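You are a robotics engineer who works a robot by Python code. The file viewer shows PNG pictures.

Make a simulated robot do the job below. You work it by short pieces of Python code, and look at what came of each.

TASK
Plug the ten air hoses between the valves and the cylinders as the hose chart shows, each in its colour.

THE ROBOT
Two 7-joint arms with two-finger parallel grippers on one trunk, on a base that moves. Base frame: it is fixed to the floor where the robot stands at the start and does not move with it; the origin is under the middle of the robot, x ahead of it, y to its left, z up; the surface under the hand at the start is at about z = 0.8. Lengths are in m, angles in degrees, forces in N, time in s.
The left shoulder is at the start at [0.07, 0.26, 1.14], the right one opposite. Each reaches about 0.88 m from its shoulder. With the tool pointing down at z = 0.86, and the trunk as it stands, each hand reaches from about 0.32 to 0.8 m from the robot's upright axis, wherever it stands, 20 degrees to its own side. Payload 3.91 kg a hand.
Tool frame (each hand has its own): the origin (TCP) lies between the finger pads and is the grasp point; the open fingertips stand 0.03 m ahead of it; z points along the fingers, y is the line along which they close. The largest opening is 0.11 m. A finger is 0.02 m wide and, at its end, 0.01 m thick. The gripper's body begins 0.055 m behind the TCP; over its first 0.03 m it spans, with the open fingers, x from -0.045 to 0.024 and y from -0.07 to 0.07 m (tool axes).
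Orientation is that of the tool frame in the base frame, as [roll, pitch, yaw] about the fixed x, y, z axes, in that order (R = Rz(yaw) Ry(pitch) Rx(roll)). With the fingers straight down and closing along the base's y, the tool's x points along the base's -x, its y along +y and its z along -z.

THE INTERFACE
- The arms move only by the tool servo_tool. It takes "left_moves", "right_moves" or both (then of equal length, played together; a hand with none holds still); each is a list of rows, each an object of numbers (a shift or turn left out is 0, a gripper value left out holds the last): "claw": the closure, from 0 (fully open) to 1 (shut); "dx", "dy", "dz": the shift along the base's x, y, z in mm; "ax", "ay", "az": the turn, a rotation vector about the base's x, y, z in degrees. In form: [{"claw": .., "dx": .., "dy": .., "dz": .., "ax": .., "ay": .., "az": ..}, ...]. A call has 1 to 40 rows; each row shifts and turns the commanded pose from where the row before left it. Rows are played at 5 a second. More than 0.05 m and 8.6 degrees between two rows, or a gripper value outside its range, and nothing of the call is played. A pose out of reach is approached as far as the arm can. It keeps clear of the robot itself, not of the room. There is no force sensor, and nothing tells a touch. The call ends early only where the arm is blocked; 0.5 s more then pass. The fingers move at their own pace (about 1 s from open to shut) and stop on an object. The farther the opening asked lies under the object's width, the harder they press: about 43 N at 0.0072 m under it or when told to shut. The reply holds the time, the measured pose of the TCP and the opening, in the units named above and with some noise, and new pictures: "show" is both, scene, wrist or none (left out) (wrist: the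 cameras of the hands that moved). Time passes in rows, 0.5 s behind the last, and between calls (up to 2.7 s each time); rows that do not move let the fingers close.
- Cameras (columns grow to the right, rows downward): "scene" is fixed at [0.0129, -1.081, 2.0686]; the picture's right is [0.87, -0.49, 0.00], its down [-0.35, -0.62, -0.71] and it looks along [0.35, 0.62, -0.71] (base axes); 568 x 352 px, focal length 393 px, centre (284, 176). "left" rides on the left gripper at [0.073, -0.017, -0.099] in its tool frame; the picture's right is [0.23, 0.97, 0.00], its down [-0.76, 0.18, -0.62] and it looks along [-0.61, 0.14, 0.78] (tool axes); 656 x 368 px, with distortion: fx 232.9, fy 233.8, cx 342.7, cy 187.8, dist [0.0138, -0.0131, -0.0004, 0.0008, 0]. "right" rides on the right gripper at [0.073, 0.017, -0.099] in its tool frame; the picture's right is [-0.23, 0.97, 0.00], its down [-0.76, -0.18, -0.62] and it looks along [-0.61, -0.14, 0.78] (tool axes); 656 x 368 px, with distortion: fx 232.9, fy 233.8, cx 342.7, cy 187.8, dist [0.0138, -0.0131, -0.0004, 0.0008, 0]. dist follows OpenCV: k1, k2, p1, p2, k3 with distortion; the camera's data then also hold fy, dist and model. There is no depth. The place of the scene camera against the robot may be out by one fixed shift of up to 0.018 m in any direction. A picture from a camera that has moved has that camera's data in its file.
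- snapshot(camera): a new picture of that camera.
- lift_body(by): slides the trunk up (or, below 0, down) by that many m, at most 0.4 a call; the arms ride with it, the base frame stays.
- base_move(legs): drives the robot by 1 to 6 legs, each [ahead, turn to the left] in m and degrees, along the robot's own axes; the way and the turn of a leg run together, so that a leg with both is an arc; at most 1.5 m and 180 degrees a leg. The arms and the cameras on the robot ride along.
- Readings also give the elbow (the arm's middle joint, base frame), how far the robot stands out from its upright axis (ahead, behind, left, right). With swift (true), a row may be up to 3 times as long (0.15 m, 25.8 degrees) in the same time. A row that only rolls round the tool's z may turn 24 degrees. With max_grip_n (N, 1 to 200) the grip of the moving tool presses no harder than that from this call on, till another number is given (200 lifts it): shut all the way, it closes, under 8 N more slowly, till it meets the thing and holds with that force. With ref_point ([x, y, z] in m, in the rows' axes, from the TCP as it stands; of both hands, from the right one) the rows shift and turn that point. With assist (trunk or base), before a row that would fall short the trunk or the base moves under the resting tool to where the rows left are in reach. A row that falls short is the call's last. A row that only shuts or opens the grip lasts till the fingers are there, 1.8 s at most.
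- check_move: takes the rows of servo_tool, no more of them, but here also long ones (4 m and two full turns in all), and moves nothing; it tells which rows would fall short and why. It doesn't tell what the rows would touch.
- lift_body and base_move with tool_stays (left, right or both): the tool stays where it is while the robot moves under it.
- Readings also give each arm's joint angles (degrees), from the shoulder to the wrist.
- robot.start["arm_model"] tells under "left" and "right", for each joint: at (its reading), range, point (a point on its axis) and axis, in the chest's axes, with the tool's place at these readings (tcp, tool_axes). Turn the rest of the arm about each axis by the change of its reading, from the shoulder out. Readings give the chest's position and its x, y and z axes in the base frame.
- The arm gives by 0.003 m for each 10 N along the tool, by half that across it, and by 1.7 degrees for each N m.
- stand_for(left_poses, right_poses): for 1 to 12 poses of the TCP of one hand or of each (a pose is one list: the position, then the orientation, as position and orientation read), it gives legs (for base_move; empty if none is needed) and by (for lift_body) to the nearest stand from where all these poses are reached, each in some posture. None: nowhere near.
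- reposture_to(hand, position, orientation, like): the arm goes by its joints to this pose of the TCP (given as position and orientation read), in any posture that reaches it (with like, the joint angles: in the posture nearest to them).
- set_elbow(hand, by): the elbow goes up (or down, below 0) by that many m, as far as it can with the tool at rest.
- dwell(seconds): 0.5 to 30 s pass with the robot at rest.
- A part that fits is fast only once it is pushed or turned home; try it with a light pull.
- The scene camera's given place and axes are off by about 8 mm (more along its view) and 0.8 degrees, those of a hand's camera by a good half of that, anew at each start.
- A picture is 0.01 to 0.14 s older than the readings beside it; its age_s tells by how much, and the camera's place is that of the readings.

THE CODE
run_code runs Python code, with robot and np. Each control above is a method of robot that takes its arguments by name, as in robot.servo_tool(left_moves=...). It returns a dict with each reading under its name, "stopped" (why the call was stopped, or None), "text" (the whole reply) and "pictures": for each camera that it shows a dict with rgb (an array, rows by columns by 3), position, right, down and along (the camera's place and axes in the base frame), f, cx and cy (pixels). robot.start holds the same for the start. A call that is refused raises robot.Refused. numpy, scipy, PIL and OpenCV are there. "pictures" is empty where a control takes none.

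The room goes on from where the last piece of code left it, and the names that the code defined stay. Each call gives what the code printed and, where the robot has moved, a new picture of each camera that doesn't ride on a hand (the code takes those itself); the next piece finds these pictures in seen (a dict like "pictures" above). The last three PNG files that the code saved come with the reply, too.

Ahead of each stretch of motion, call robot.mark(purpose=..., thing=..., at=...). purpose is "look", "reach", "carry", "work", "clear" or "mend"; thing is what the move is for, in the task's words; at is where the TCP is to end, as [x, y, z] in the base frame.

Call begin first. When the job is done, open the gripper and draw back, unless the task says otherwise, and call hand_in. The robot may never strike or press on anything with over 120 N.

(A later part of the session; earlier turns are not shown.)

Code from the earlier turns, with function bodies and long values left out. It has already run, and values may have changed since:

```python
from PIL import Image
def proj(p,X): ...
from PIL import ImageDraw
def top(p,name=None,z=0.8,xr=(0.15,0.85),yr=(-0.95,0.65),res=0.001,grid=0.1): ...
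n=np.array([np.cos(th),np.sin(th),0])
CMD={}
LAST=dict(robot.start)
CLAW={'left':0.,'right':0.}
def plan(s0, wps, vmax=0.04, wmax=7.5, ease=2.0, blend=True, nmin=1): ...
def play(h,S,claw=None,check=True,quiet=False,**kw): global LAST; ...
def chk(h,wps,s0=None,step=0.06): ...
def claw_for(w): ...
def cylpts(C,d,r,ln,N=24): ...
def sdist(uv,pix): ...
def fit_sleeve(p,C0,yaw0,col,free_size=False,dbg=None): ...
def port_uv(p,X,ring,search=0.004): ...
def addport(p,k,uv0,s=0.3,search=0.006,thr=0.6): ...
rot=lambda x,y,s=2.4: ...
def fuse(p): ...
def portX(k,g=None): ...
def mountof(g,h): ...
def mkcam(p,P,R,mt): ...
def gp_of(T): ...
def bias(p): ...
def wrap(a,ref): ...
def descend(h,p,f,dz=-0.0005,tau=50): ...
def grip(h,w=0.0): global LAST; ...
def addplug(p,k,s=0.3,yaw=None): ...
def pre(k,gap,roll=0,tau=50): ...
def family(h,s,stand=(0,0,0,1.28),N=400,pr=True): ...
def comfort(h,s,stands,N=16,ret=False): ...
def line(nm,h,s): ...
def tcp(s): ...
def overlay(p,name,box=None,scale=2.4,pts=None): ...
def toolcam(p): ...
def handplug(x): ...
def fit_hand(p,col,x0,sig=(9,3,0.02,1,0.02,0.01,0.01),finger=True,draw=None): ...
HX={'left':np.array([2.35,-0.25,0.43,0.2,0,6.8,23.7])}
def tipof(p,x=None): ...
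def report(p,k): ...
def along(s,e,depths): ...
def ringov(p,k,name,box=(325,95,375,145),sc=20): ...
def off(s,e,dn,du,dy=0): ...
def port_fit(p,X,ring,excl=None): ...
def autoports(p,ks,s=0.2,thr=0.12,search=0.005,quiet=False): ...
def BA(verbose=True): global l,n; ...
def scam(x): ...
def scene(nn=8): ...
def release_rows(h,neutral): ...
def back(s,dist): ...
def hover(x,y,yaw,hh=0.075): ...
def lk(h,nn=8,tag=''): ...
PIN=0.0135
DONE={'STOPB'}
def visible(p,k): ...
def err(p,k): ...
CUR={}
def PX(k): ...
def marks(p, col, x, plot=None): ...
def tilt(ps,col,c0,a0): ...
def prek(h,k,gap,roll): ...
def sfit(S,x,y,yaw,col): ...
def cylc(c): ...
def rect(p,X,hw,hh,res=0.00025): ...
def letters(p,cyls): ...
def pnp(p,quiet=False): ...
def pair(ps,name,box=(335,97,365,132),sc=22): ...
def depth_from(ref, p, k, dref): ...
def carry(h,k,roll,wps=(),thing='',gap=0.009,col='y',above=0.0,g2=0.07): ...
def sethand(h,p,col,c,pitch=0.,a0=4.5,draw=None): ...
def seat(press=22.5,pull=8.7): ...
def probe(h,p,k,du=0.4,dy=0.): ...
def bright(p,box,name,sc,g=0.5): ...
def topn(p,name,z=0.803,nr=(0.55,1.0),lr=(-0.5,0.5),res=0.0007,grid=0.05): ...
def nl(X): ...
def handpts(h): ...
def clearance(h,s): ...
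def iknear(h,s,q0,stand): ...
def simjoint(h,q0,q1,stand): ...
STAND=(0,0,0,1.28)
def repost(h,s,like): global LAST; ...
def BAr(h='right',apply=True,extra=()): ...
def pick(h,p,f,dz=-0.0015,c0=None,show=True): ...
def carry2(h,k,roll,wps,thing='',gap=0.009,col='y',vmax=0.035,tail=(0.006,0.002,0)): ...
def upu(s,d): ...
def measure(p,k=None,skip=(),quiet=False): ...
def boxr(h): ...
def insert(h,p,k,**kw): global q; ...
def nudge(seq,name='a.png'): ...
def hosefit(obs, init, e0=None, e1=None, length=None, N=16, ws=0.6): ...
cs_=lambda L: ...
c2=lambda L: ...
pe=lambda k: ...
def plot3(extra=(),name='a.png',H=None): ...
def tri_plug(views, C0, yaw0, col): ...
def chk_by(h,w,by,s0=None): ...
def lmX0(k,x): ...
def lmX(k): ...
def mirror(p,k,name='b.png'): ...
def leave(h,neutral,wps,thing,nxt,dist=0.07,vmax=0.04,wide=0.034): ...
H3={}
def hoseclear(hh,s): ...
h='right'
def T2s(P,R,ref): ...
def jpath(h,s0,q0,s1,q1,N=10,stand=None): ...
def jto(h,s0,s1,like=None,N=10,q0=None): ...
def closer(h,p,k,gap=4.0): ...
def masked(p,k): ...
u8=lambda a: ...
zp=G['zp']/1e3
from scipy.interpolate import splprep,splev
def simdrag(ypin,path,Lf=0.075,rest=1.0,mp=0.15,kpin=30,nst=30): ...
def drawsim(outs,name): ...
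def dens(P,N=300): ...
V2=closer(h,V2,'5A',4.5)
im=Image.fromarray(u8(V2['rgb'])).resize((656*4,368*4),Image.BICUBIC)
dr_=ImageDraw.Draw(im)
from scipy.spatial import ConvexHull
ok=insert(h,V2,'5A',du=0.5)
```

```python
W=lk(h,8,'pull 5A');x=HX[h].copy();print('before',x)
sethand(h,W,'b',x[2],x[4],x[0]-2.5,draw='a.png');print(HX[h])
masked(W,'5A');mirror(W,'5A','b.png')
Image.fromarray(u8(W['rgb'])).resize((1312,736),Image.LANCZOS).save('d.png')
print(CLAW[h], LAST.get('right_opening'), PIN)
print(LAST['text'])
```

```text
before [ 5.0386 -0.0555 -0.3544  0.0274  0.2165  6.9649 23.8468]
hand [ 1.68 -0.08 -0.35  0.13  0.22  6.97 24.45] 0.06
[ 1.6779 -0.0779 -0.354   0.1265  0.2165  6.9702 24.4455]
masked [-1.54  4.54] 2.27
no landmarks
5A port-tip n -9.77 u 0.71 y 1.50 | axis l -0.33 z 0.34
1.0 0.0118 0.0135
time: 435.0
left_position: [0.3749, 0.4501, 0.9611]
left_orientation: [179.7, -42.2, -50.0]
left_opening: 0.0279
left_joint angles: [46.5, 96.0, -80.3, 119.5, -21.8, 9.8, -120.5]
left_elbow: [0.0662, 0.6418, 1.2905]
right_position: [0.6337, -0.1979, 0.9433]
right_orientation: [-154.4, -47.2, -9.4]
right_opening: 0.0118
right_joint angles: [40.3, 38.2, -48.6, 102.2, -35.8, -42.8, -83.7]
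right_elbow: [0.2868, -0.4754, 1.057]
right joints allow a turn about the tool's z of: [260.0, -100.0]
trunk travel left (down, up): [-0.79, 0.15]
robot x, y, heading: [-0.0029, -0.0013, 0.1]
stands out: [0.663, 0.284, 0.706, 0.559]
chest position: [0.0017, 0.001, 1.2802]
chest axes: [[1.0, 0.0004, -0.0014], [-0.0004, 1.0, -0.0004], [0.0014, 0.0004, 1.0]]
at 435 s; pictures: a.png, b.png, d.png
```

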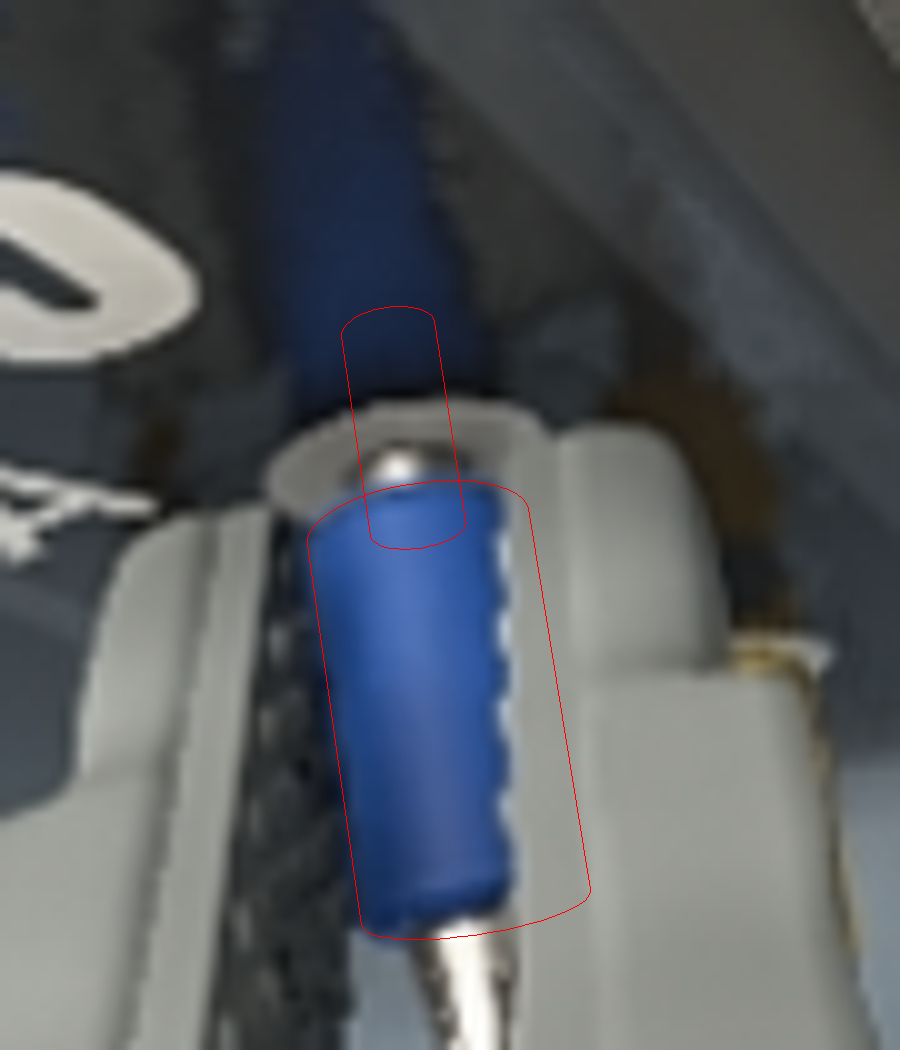

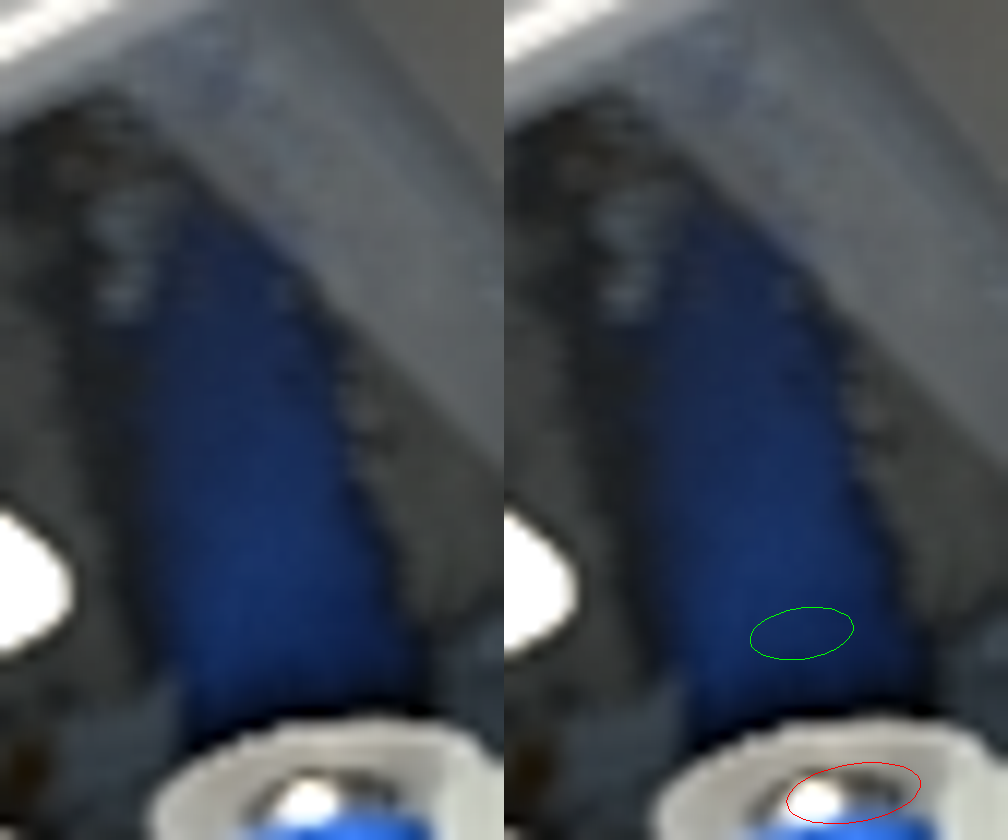

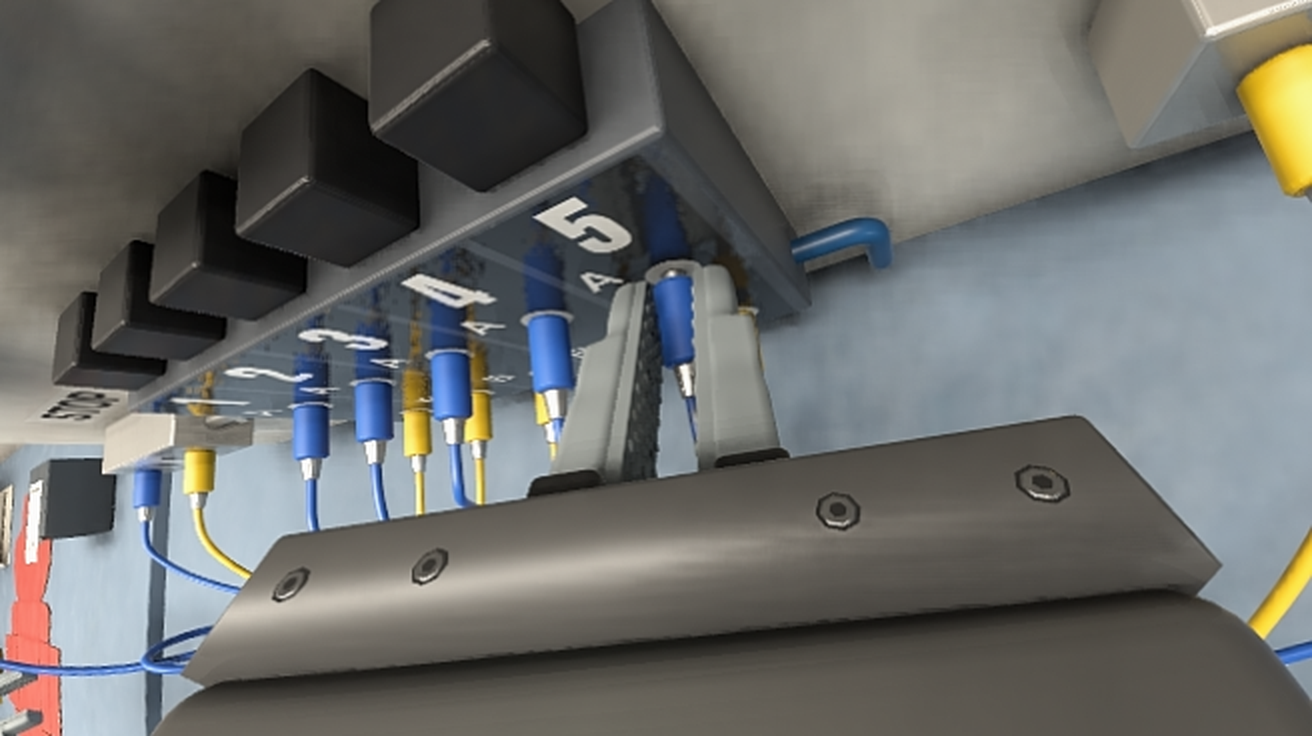

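```python
s,e,k,du,dy=[CUR[a] for a in('s','e','k','du','dy')]
robot.mark(purpose='mend',thing='blue hose plug at 5A: grip anew, draw it clear and press it home again',at=tcp(off(s,e,9,du,dy)))
S=np.array([off(s,e,d,du,dy) for d in(12.6,12.6,12.6,12.6,10.4,8.6,8.6)])
play(h,S,[1.0,claw_for(0.0165)]+[claw_for(0.0165)]*5,check=False)
A1=lk(h,6,'open 5A');grip(h);A2=lk(h,8,'regrip 5A')
x=HX[h].copy();sethand(h,A2,'b',x[2],x[4],5.5,draw='a.png');err(A2,'5A')
bx=(312,100,362,200);Image.fromarray(np.hstack([np.array(Image.fromarray(u8(p_['rgb'][bx[1]:bx[3],bx[0]:bx[2]])).resize((400,800),Image.BICUBIC)) for p_ in(W,A1,A2)])).save('b.png')
print(LAST['chest position'],LAST['chest axes'])
```

```text
right t 437.0 err mm [ 0.5 -2.9 -0.6] deg [ 0.03 -0.1  -0.05] open 0.0162 q [ 40  38 -48 103 -37 -43 -83] elb [ 0.28 -0.48  1.06] chest [0.0013, 0.0006, 1.2798] stop None
right t 437.6 err mm [ 0.4 -2.7 -0.7] deg [ 0.03 -0.1  -0.05] open 0.0123 q [ 40  38 -48 103 -37 -43 -83] elb [ 0.28 -0.48  1.06] chest [0.0012, 0.0007, 1.2798] stop None
hand [ 6.27 -0.05 -0.35 -0.3   0.22  6.95 23.79] 0.067
5A port-tip n -9.14 u -0.61 y 0.64 | axis l 0.15 z 0.18
[0.0012, 0.0007, 1.2798] [[1.0, 0.0, 0.0], [0.0, 1.0, -0.0001], [0.0, 0.0001, 1.0]]
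at 438 s; pictures: scene, a.png, b.png
```

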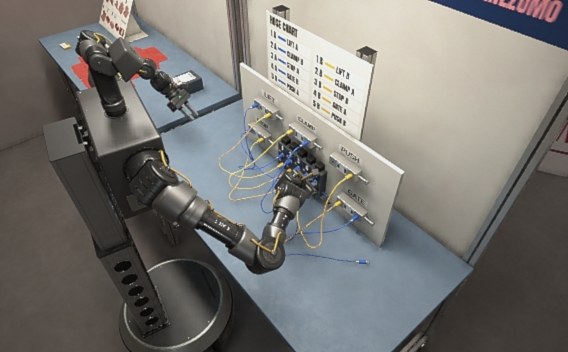

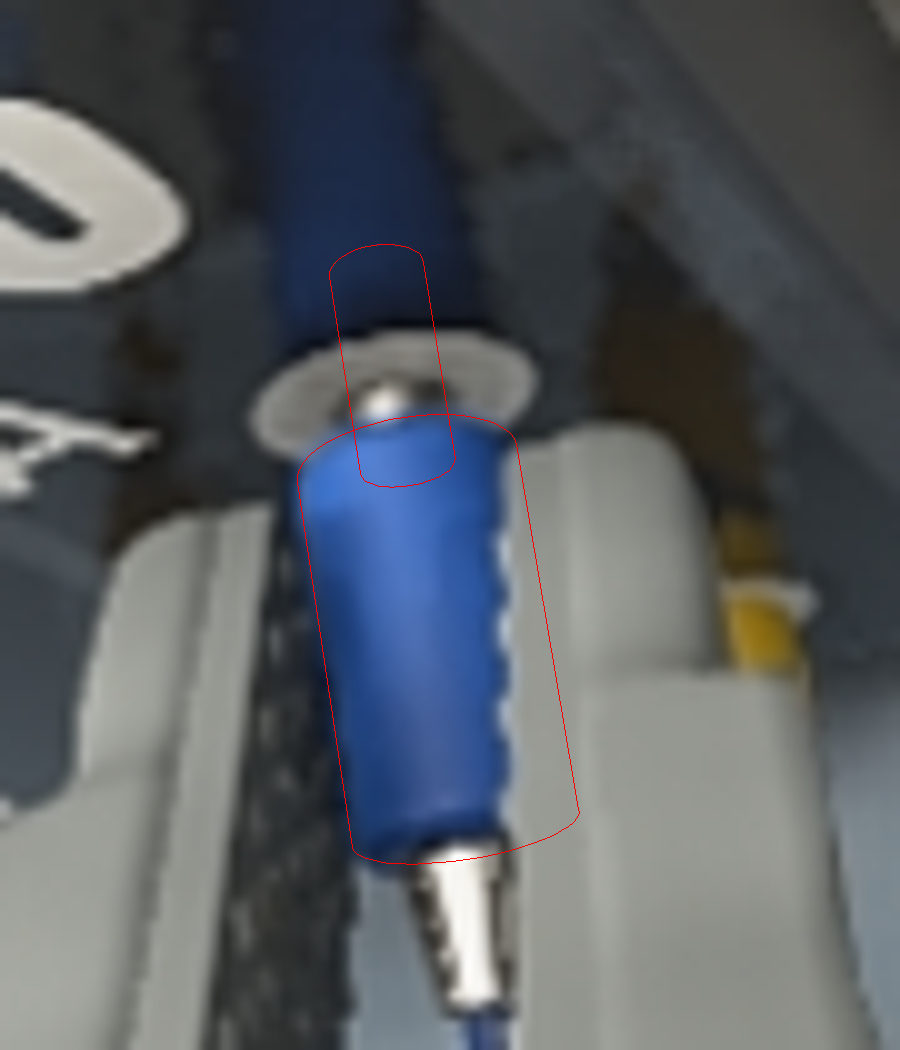

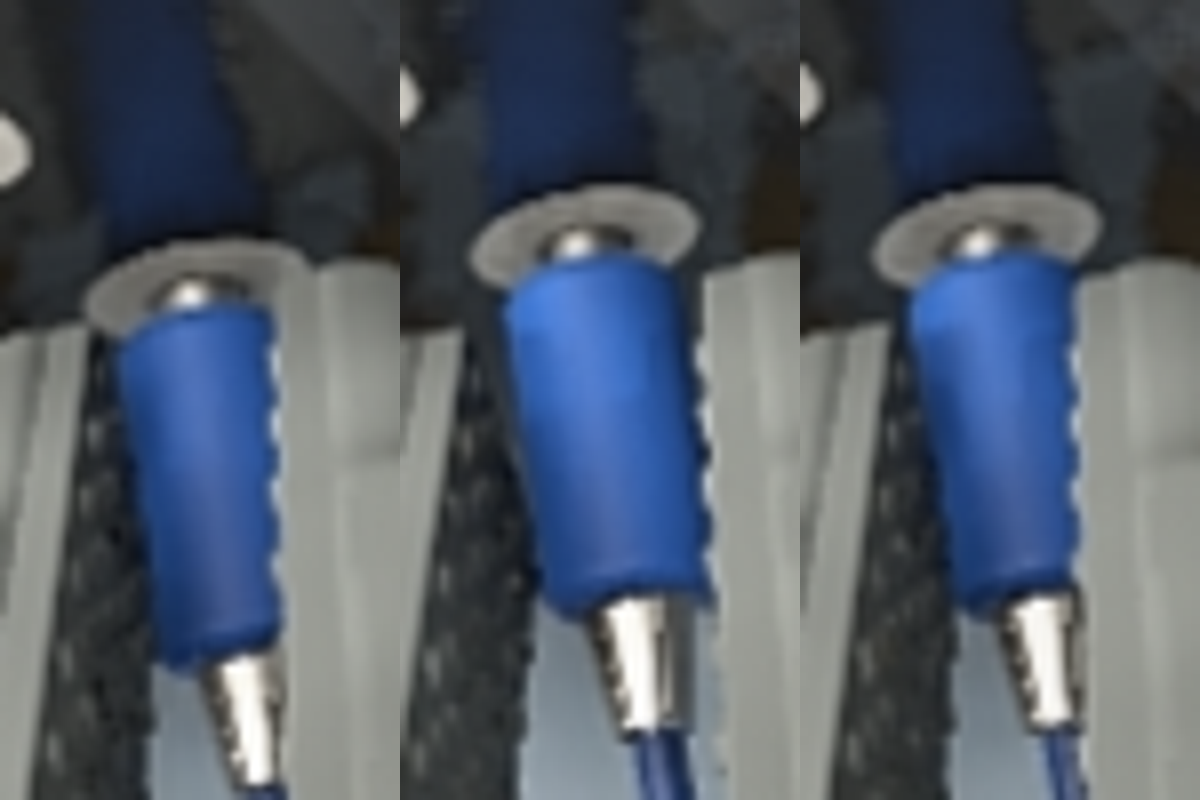

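```python
s1=CMD[h].copy();z3=np.zeros(3)
def ringpos(p):
    # far edge of the white ring against the sleeve's front, in px along the plug's axis
    C,d=handplug(HX[h]);ex=proj(toolcam(p),cylpts(C+d*0.005,d,0.0075,0.036,48))
    return err(p,'5A')@n*-1e3
LOG=[]
for seq in ([-2,-3.6,-3.6],):
    play(h,[off(s1,z3,d,0,0) for d in seq],check=False);B=lk(h,6,'out 5A');LOG.append((seq[-1],B));print(seq[-1],ringpos(B),LAST['chest axes'][2])
Image.fromarray(np.hstack([np.array(Image.fromarray(u8(p_['rgb'][bx[1]:bx[3],bx[0]:bx[2]])).resize((400,800),Image.BICUBIC)) for p_ in [A2]+[a[1] for a in LOG]])).save('b.png')
```

```text
right t 438.3 err mm [ 3.7 -1.9 -0.8] deg [ 0.06 -0.31 -0.38] open 0.0123 q [ 40  39 -48 103 -36 -43 -83] elb [ 0.28 -0.48  1.05] chest [0.0021, 0.0006, 1.2804] stop None
5A port-tip n -9.01 u -0.42 y 0.64 | axis l -0.04 z 0.43
-3.6 9.005965921371839 [0.0013, 0.0003, 1.0]
at 438 s; pictures: scene, b.png
```

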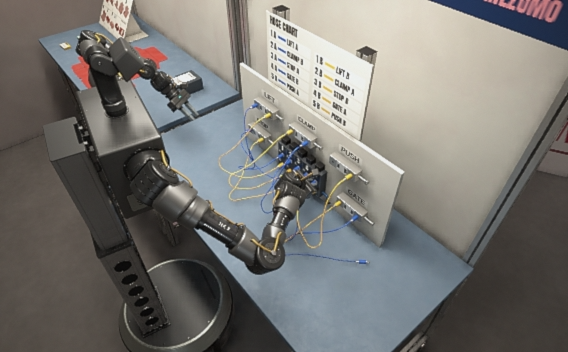

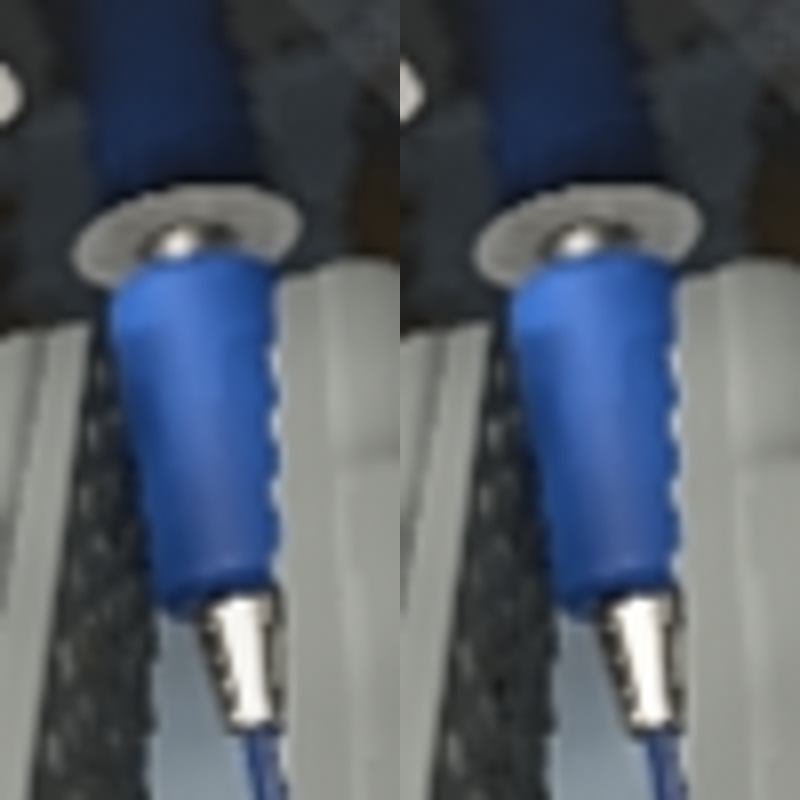

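```python
for seq in ([-6,-8.5,-8.5],):
    play(h,[off(s1,z3,d,0,0) for d in seq],check=False);B=lk(h,6,'out 5A');LOG.append((seq[-1],B));print(seq[-1],ringpos(B),LAST['chest axes'][2])
Image.fromarray(np.hstack([np.array(Image.fromarray(u8(p_['rgb'][bx[1]:bx[3],bx[0]:bx[2]])).resize((400,800),Image.BICUBIC)) for p_ in [A2]+[a[1] for a in LOG]])).save('b.png')
```

```text
right t 439.3 err mm [ 2.1 -2.8  0.2] deg [ 0.04 -0.   -0.25] open 0.0125 q [ 40  39 -48 105 -37 -44 -82] elb [ 0.28 -0.48  1.06] chest [-0.0005, -0.0006, 1.2796] stop None
5A port-tip n -0.99 u -0.11 y 0.67 | axis l 0.06 z 0.10
-8.5 0.9947910502223665 [0.0001, 0.0001, 1.0]
at 439 s; pictures: scene, b.png
```

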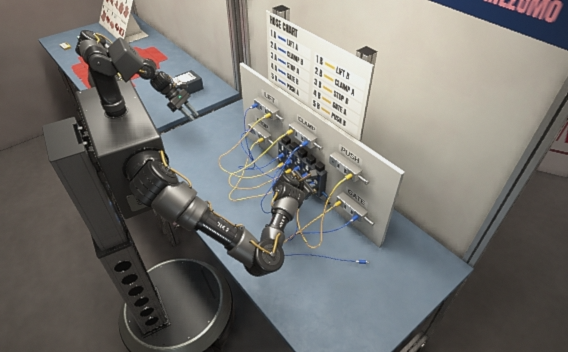

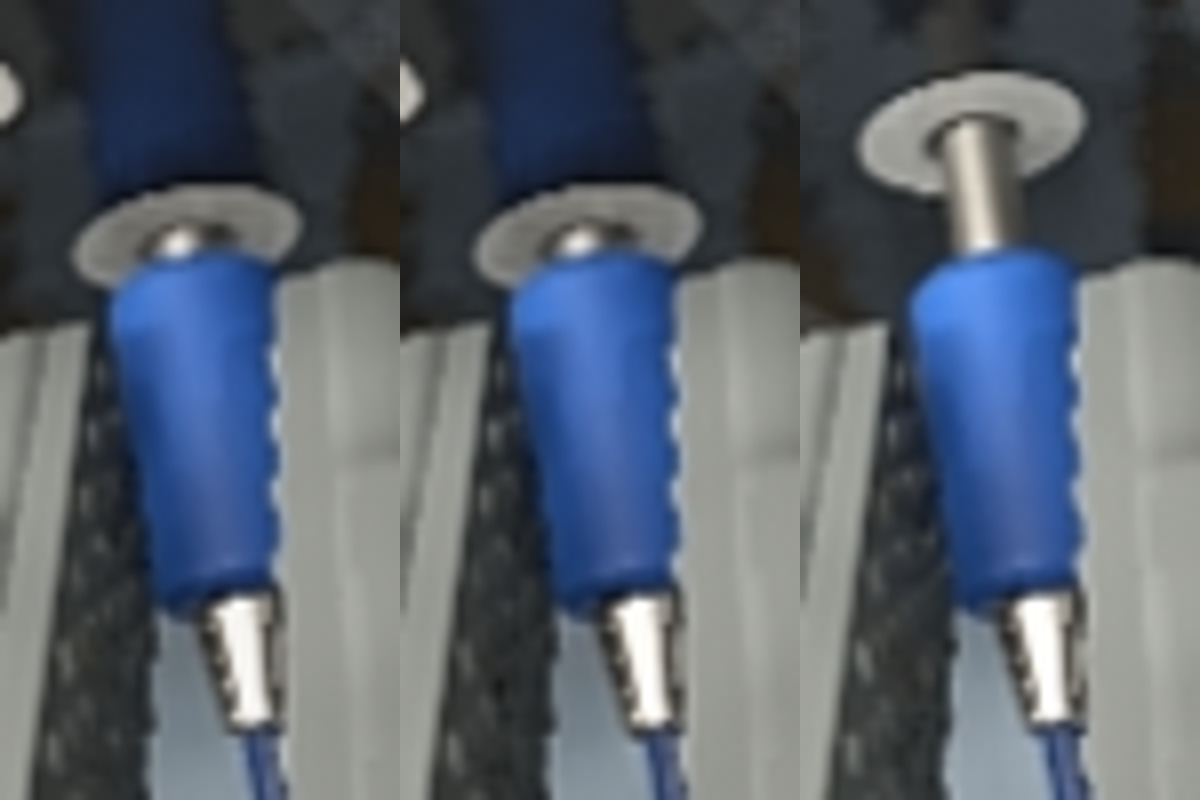

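```python
play(h,[off(s1,z3,d,0,0) for d in(-11,-13.5,-13.5,-13.5,-11.5,-9.5,-7.8,-6.1,-4.3)],check=False)
B=lk(h,6,'probe 5A');dp=ringpos(B);print('commanded 5.0 actual',dp,LAST['chest axes'][2]);LOG2=[B]
if dp>2.6:
    robot.mark(purpose='work',thing='press hose plug into 5A',at=tcp(off(s1,z3,4,0,0)))
    play(h,[off(s1,z3,d,0,0) for d in(-1.5,1,2.5)],check=False)
    B=lk(h,6,'in 5A');print('commanded 11.8 actual',ringpos(B),LAST['chest axes'][2]);LOG2.append(B)
Image.fromarray(np.hstack([np.array(Image.fromarray(u8(p_['rgb'][bx[1]:bx[3],bx[0]:bx[2]])).resize((400,800),Image.BICUBIC)) for p_ in [A2]+LOG2])).save('b.png')
```

```text
right t 441.4 err mm [-0.1 -3.3 -0.4] deg [-0.09  0.02 -0.4 ] open 0.0125 q [ 40  39 -48 104 -37 -44 -82] elb [ 0.28 -0.48  1.06] chest [-0.0009, 0.0002, 1.2799] stop None
5A port-tip n -3.22 u -0.32 y 0.76 | axis l -0.02 z 0.06
commanded 5.0 actual 3.21614724542998 [-0.0004, -0.0001, 1.0]
right t 442.4 err mm [-2.4 -3.2  1. ] deg [-0.06  0.22 -0.2 ] open 0.0125 q [ 40  38 -49 103 -37 -43 -82] elb [ 0.29 -0.48  1.06] chest [-0.0016, -0.001, 1.279] stop None
5A port-tip n -8.05 u -1.08 y 1.43 | axis l 0.07 z -0.13
commanded 11.8 actual 8.054064090551075 [-0.0012, -0.0005, 1.0]
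at 442 s; pictures: scene, b.png
```

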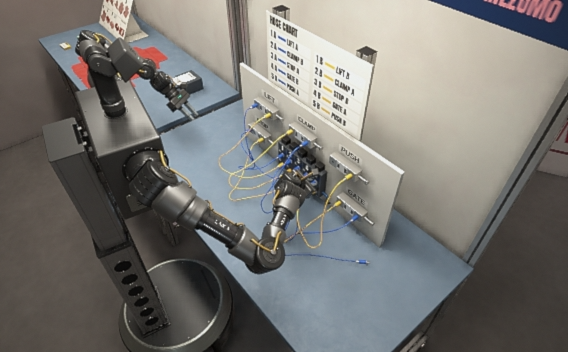

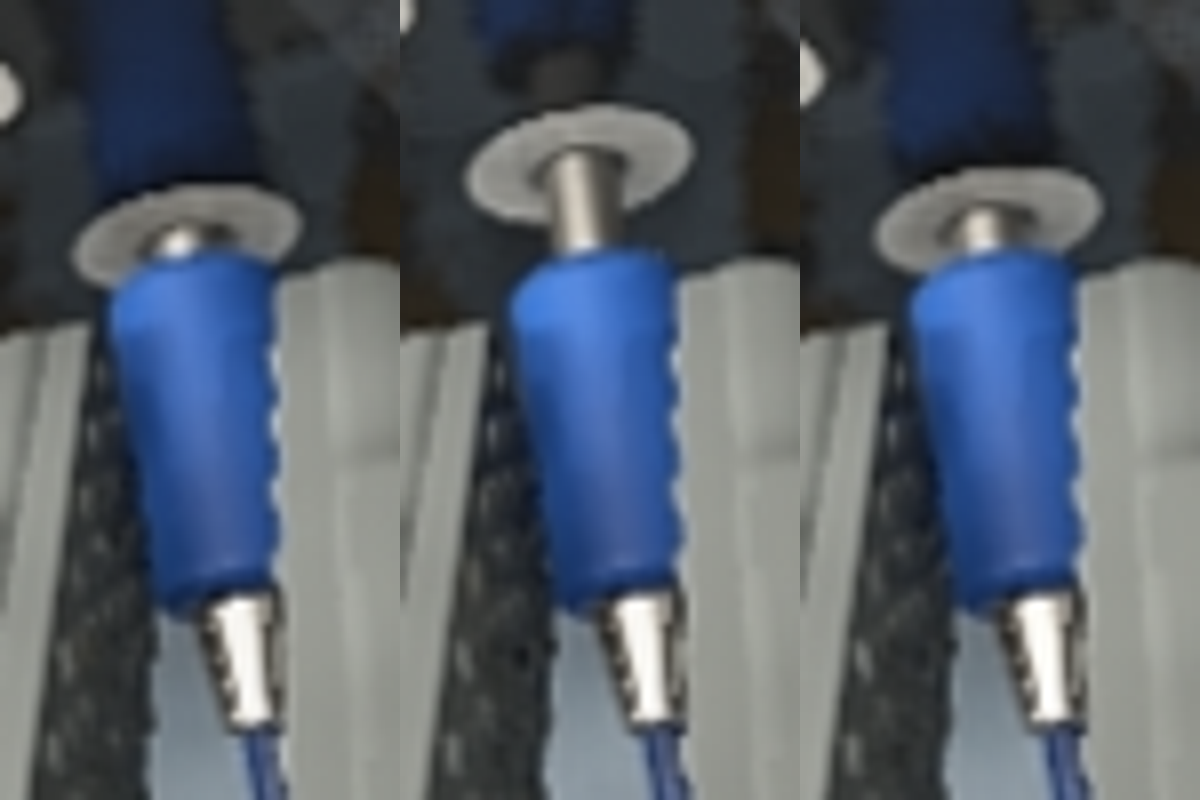

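```python
def step(seq,tag):
    play(h,[off(s1,z3,d,0,0) for d in seq],check=False);B=lk(h,6,tag+' 5A');x=HX[h].copy();sethand(h,B,'b',x[2],x[4],x[0]);dp=ringpos(B);print('commanded',9.3+seq[-1],'actual',round(dp,2),LAST['chest axes'][2]);LOG2.append(B);return dp
dp=step((5,7.5),'press')
if HX[h][0]>5.5: dp=step((10,12,12),'press')
Image.fromarray(np.hstack([np.array(Image.fromarray(u8(p_['rgb'][bx[1]:bx[3],bx[0]:bx[2]])).resize((400,800),Image.BICUBIC)) for p_ in LOG2[1:]])).save('b.png')
```

```text
right t 443.2 err mm [-2.4 -3.1 -0.4] deg [-0.26  0.25 -0.22] open 0.0125 q [ 41  38 -49 102 -38 -43 -83] elb [ 0.29 -0.48  1.06] chest [-0.0014, -0.001, 1.279] stop None
hand [ 6.16  0.01 -0.35 -0.01  0.22  6.95 23.9 ] 0.06
5A port-tip n -13.01 u 0.16 y 0.86 | axis l -0.18 z -0.27
commanded 16.8 actual 13.01 [-0.0011, -0.0004, 1.0]
right t 443.9 err mm [-6.6 -4.1 -0.3] deg [-0.22  0.55  0.18] open 0.0125 q [ 41  38 -49 101 -38 -42 -82] elb [ 0.29 -0.47  1.06] chest [-0.003, -0.0001, 1.2806] stop None
hand [ 6.13  0.01 -0.35 -0.04  0.22  6.94 23.94] 0.062
5A port-tip n -12.81 u 0.24 y 1.07 | axis l 0.19 z -0.51
commanded 21.3 actual 12.81 [-0.0027, -0.0003, 1.0]
at 444 s; pictures: scene, b.png
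```

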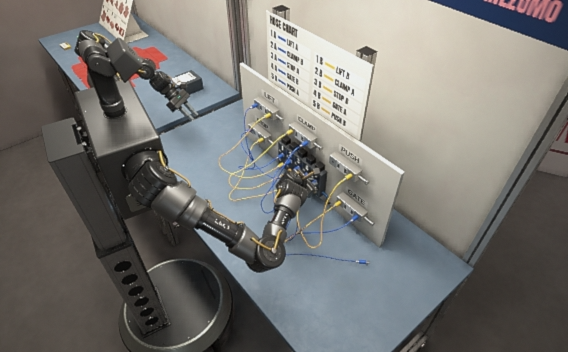

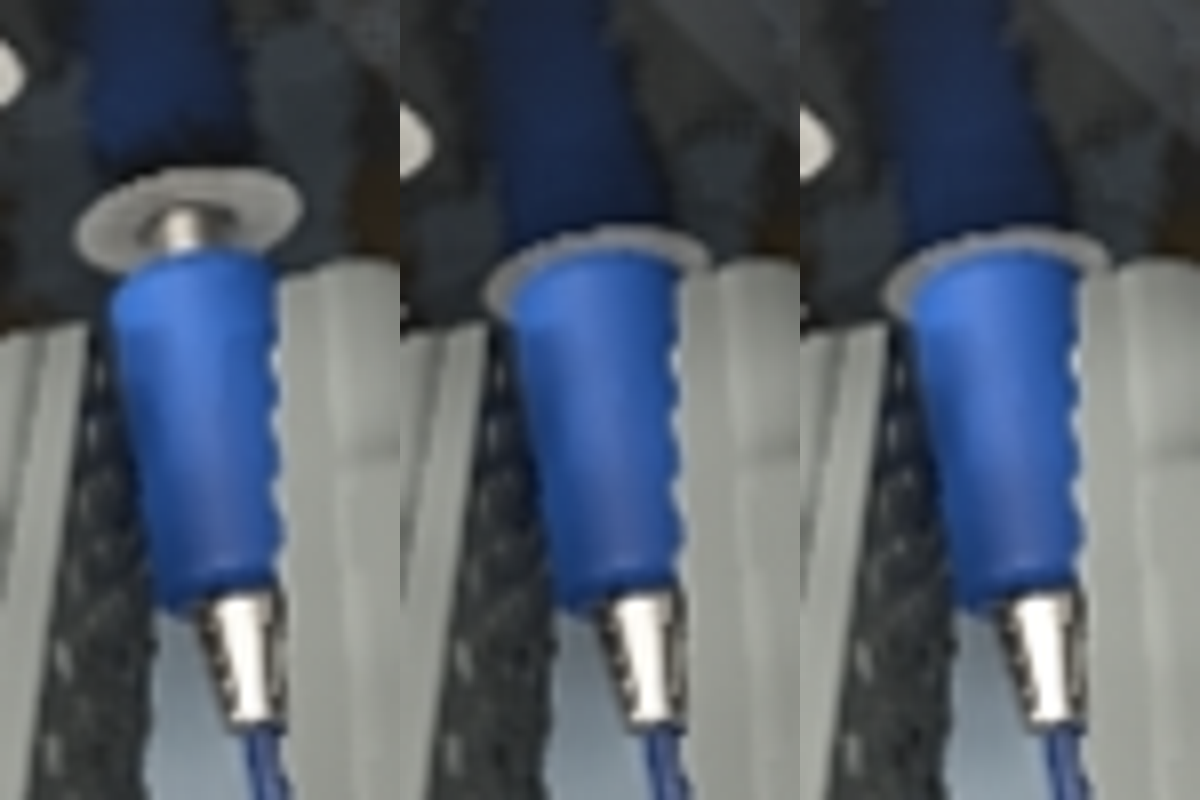

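```python
dp=step((7,3,-0.9,-0.9),'pull')
Image.fromarray(np.hstack([np.array(Image.fromarray(u8(p_['rgb'][bx[1]:bx[3],bx[0]:bx[2]])).resize((400,800),Image.BICUBIC)) for p_ in LOG2[2:]])).save('b.png')
p=scene();top(p,'a.png',z=0.803,xr=(0.3,0.85),yr=(-0.75,-0.1),res=0.0007)
```

```text
right t 444.8 err mm [ 5.7 -1.6 -0.8] deg [ 0.01 -0.2  -0.35] open 0.0125 q [ 40  38 -49 102 -36 -43 -83] elb [ 0.29 -0.48  1.06] chest [0.0018, -0.0, 1.2804] stop None
hand [ 6.15  0.03 -0.35 -0.01  0.22  6.94 23.98] 0.063
5A port-tip n -13.43 u 0.20 y 0.39 | axis l -0.32 z 0.19
commanded 8.4 actual 13.43 [0.001, 0.0003, 1.0]
at 445 s; pictures: scene, b.png, a.png
```

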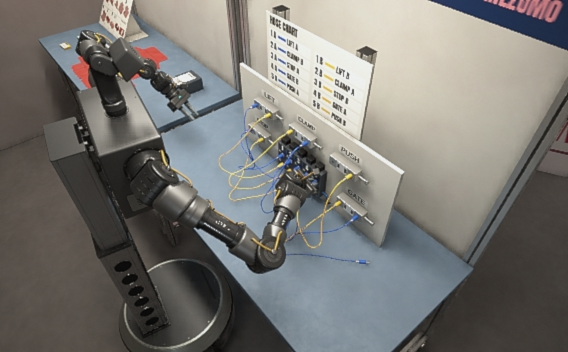

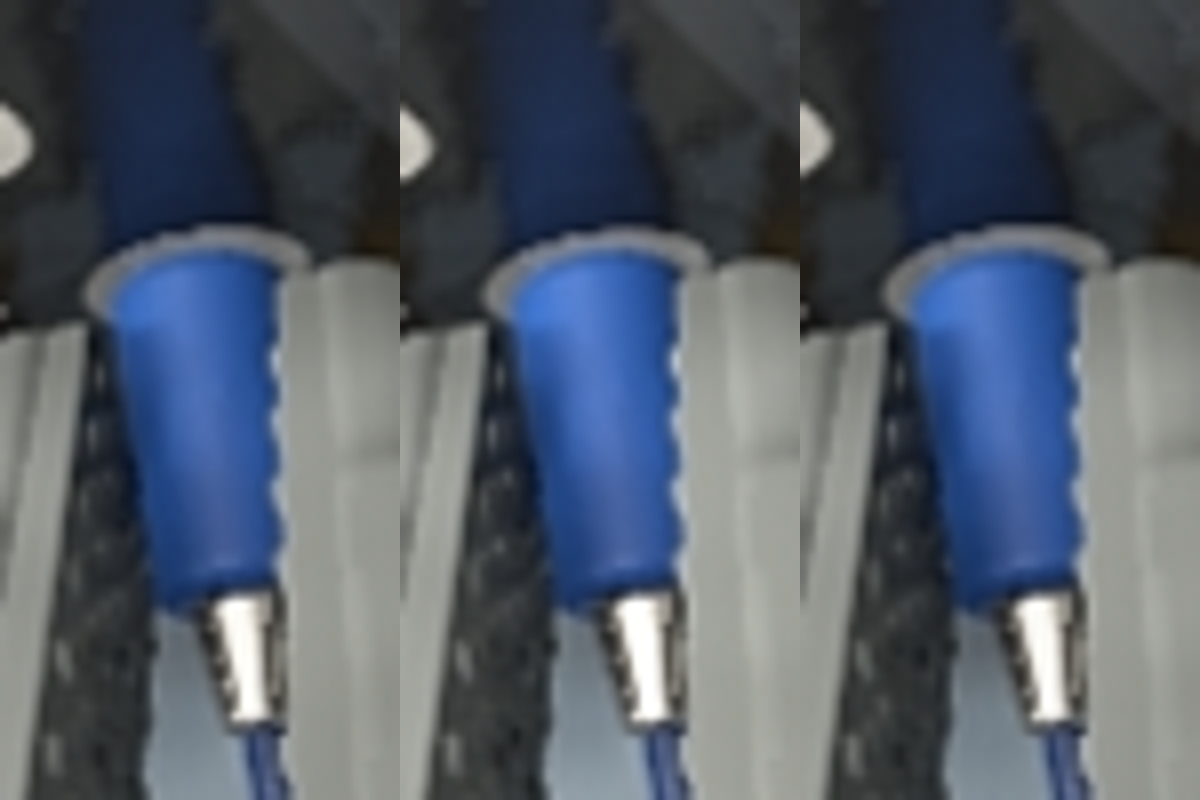

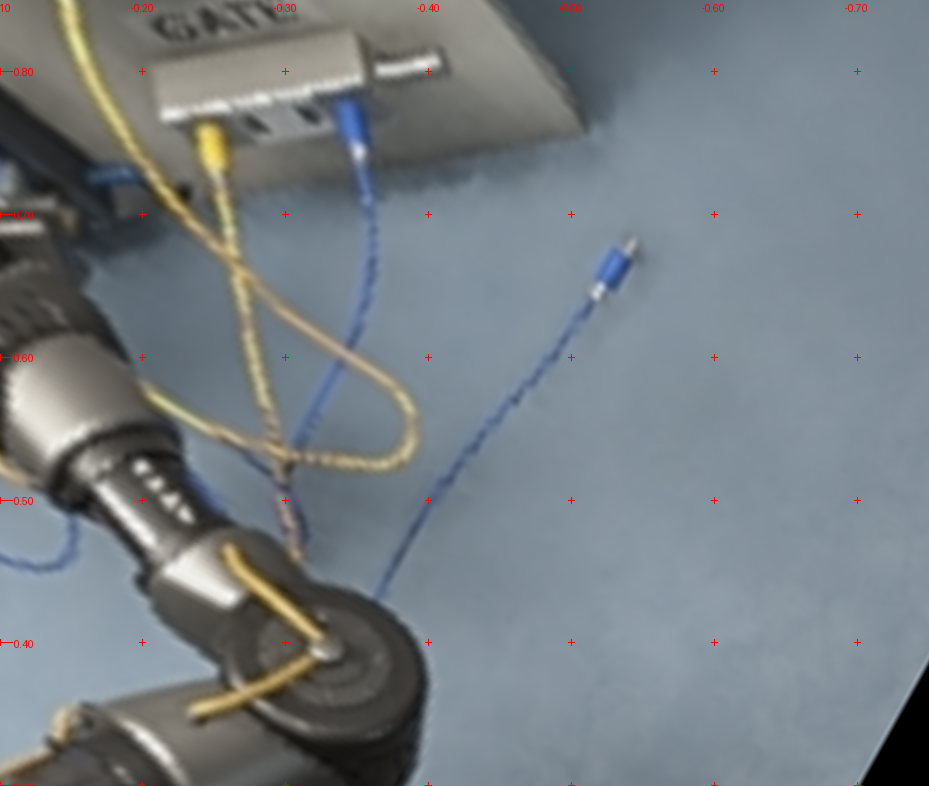

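```python
DONE.add('5A');CUR['neutral']=off(s1,z3,3.9,0,0)
def d3(P,N=80):
    P=np.array(P,float);tck,_=splprep(P.T,s=0,k=3);return np.array(splev(np.linspace(0,1,N),tck)).T
H3['Y2']=d3([[0.69,-0.353,1.089],[0.655,-0.359,1.089],[0.615,-0.368,1.072],[0.58,-0.382,1.02],[0.552,-0.399,0.937],[0.535,-0.426,0.894],[0.51,-0.416,0.866],[0.501,-0.363,0.865],[0.527,-0.275,0.86],[0.58,-0.215,0.866],[0.63,-0.194,0.869]])
H3['GB']=d3([[0.70,-0.412,0.919],[0.665,-0.417,0.919],[0.62,-0.418,0.908],[0.56,-0.385,0.87],[0.50,-0.33,0.83],[0.47,-0.30,0.805]])
im=Image.fromarray(u8(p['rgb'][120:290,220:400])).resize((1080,1020),Image.LANCZOS);dd=ImageDraw.Draw(im)
for k_ in('Y2','GB'): dd.line([tuple((u+.5-[220,120])*6) for u in proj(p,H3[k_])],fill=(255,0,0))
im.save('a.png')
f2=sfit(p,0.662,-0.531,-35,'b');print(f2)
OPEN=0.028
nb=back(CUR['neutral'],0.07);hv=hover(0.662,-0.531,-35,0.06)
wps=[[0.505,-0.29,0.985,6,50,14],[0.485,-0.44,0.955,-2,50,8],[0.56,-0.535,0.915,-20,50,2],hv]
print(nb,chk(h,[nb]+wps,step=0.04))
for s_ in list(plan(nb,wps,vmax=0.05))+[[0.657,-0.528,zp,-35,50,0]]:
    c=hoseclear(h,s_);print(np.round(s_,3),int(comfort(h,s_,[STAND])[0]),c['Y2'],c['GB'],clearance(h,s_)['panel'])
```

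```text
[ 0.6612 -0.5295  0.806 ]
[ 0.5946 -0.2096  0.9682 10.0744 49.7835 17.    ] every row is in reach
[ 0.586 -0.218  0.97   9.667 49.805 16.7  ] 35 {'f': 94, 'b': 81, 'w': 98, 'c': 77} {'f': 165, 'b': 140, 'w': 183, 'c': 203} 0.103
[ 0.559 -0.242  0.975  8.442 49.87  15.798] 29 {'f': 103, 'b': 76, 'w': 110, 'c': 82} {'f': 145, 'b': 143, 'w': 193, 'c': 206} 0.133
[ 0.526 -0.277  0.98   6.621 49.947 14.452] 23 {'f': 82, 'b': 89, 'w': 135, 'c': 102} {'f': 126, 'b': 158, 'w': 213, 'c': 216} 0.171
[ 0.505 -0.322  0.977  4.302 49.989 12.724] 21 {'f': 54, 'b': 110, 'w': 157, 'c': 124} {'f': 112, 'b': 174, 'w': 229, 'c': 224} 0.199
[ 0.494 -0.369  0.969  1.755 50.    10.82 ] 22 {'f': 51, 'b': 125, 'w': 172, 'c': 137} {'f': 108, 'b': 186, 'w': 240, 'c': 229} 0.216
[ 0.494 -0.418  0.958 -1.774 50.     8.714] 26 {'f': 50, 'b': 123, 'w': 170, 'c': 144} {'f': 106, 'b': 182, 'w': 235, 'c': 229} 0.223
[ 0.508 -0.465  0.944 -7.17  50.     6.363] 32 {'f': 45, 'b': 103, 'w': 154, 'c': 148} {'f': 93, 'b': 162, 'w': 218, 'c': 216} 0.216
[  0.535  -0.502   0.928 -13.963  50.      4.055] 39 {'f': 54, 'b': 82, 'w': 129, 'c': 144} {'f': 86, 'b': 132, 'w': 188, 'c': 196} 0.193
[  0.569  -0.524   0.91  -20.976  50.      2.184] 41 {'f': 70, 'b': 46, 'w': 100, 'c': 129} {'f': 86, 'b': 94, 'w': 147, 'c': 167} 0.162
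[  0.608  -0.528   0.889 -28.081  50.      0.922] 38 {'f': 64, 'b': 15, 'w': 44, 'c': 106} {'f': 72, 'b': 45, 'w': 93, 'c': 128} 0.122
[  0.639  -0.523   0.872 -33.273  50.      0.23 ] 36 {'f': 74, 'b': 10, 'w': 9, 'c': 79} {'f': 50, 'b': 12, 'w': 51, 'c': 96} 0.09
[  0.649  -0.522   0.866 -35.     50.      0.   ] 36 {'f': 81, 'b': 18, 'w': 2, 'c': 73} {'f': 43, 'b': 2, 'w': 37, 'c': 87} 0.079
[  0.657  -0.528   0.806 -35.     50.      0.   ] 41 {'f': 102, 'b': 41, 'w': -17, 'c': 62} {'f': 68, 'b': 7, 'w': 15, 'c': 64} 0.072
at 445 s; pictures: scene, a.png
```

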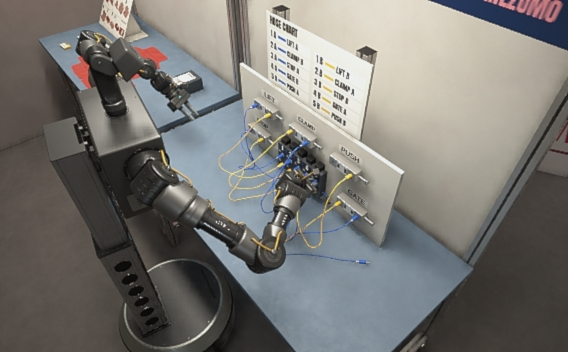

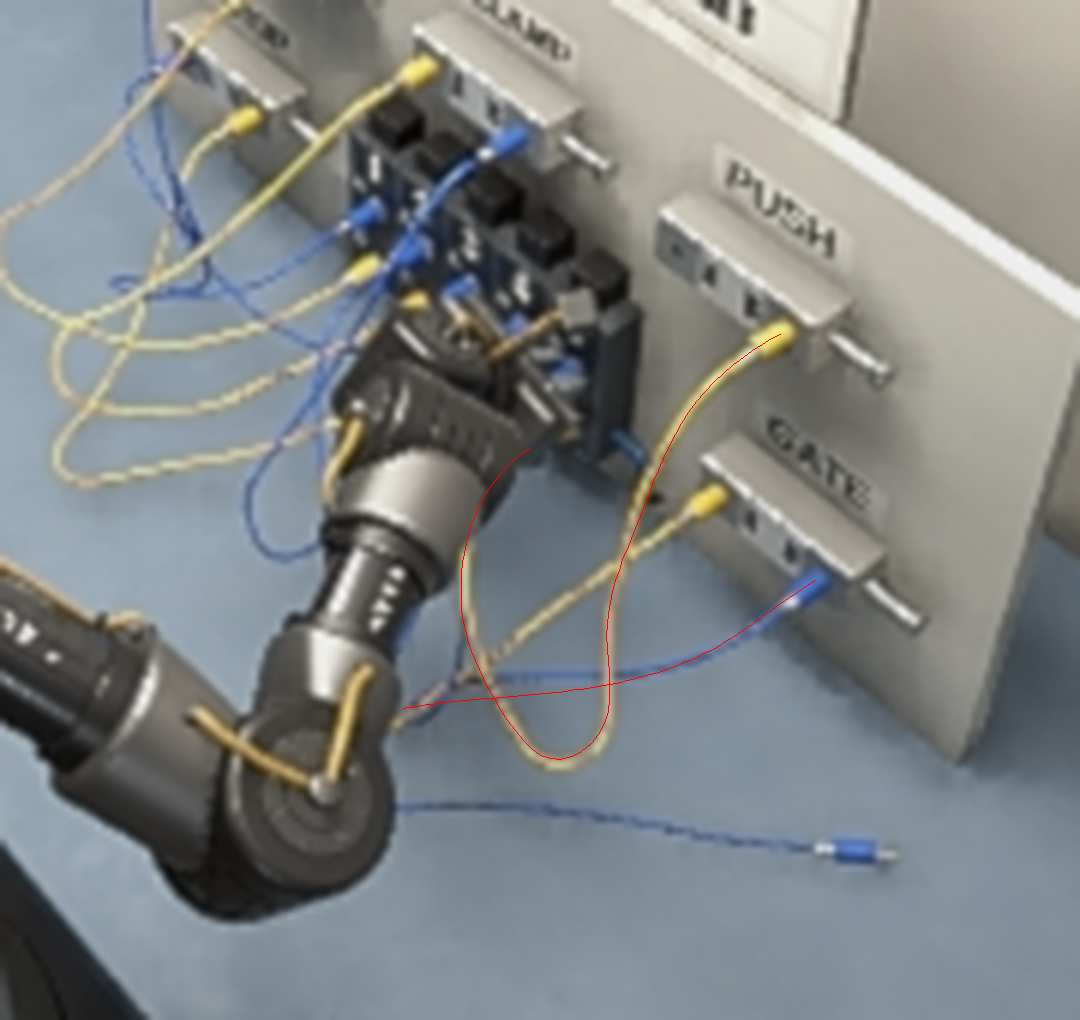

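```python
hv=hover(0.661,-0.531,-31,0.058)
wps=[[0.505,-0.29,0.985,6,50,14],[0.485,-0.44,0.955,-2,50,8],[0.56,-0.54,0.915,-17,50,2],hv]
ok=leave(h,CUR['neutral'],wps,'blue hose at 5A',('reach','free plug of the blue hose from 5A',[0.661,-0.53,zp,-33,50,0]),dist=0.07,wide=0.034)
V=lk(h);f=fit_sleeve(V,np.array([0.661,-0.53,zp]),-35,'b');f['col']='b';print(f)
Image.fromarray(u8(V['rgb'])).resize((1312,736),Image.LANCZOS).save('a.png')
```

```text
right t 449.5 err mm [ 2.2 -2.8 -0.2] deg [0.16 0.14 0.08] open 0.0342 q [ 33  50 -44  84 -19 -55 -89] elb [ 0.23 -0.54  1.08] chest [-0.0006, -0.0006, 1.2813] stop None
{'C': array([ 0.6605, -0.5279,  0.8063]), 'yaw': np.float64(-35.22282838512661), 'r': np.float64(0.006694568735586823), 'ln': np.float64(0.023425178738282676), 'uv': array([348.4291, 171.5259]), 'rms': np.float64(0.061712374070071796), 'col': 'b'}
at 449 s; pictures: scene, a.png
```

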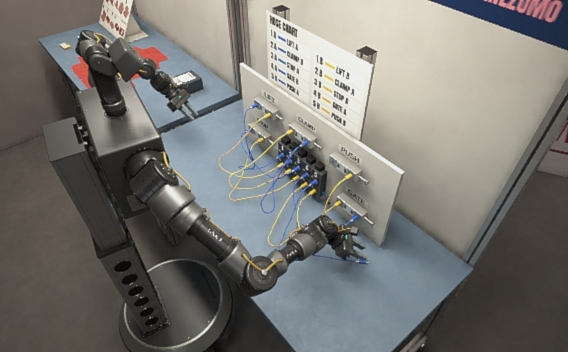

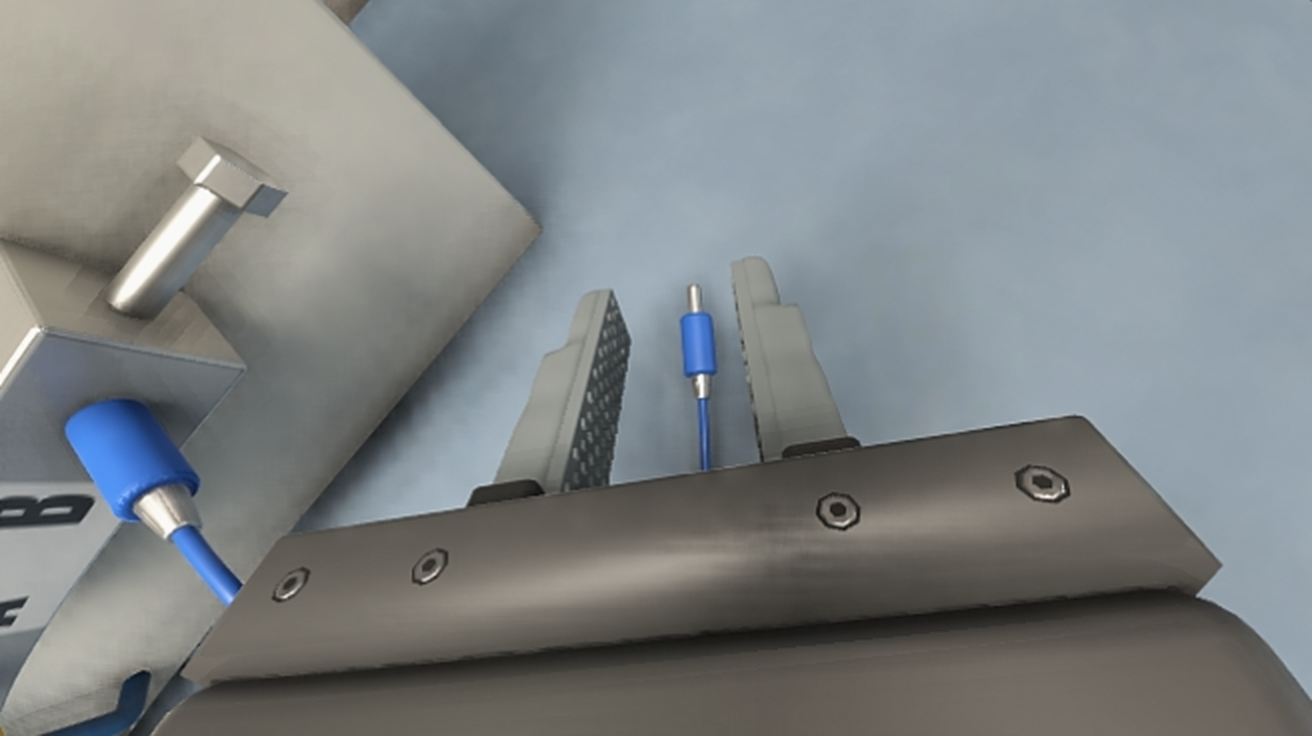

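```python
f['yaw']=-34.0;BACK=0.0064
Va,Vb=pick(h,V,f);print(HX[h])
```

```text
right t 450.9 err mm [ 3.2 -3.4  2.1] deg [-0.   -0.12  0.18] open 0.0344 q [ 34  46 -51  74  -7 -52 -92] elb [ 0.24 -0.52  1.06] chest [-0.0009, 0.0011, 1.2804] stop None
right t 451.7 err mm [ 2.7 -3.2  2.1] deg [-0.11 -0.17 -0.  ] open 0.0126 q [ 34  46 -52  74  -6 -52 -92] elb [ 0.24 -0.52  1.05] chest [-0.0005, 0.0006, 1.2803] stop None
from readings [ 5.95 -1.54 -0.29]
tilt [0.17 0.49] a [5.34 5.86]
hand [ 5.74  0.11 -0.33  0.5   0.33  6.96 24.02] 0.064
[ 5.7421  0.1086 -0.3311  0.5029  0.3282  6.9599 24.0206]
at 452 s; pictures: scene, a.png
```

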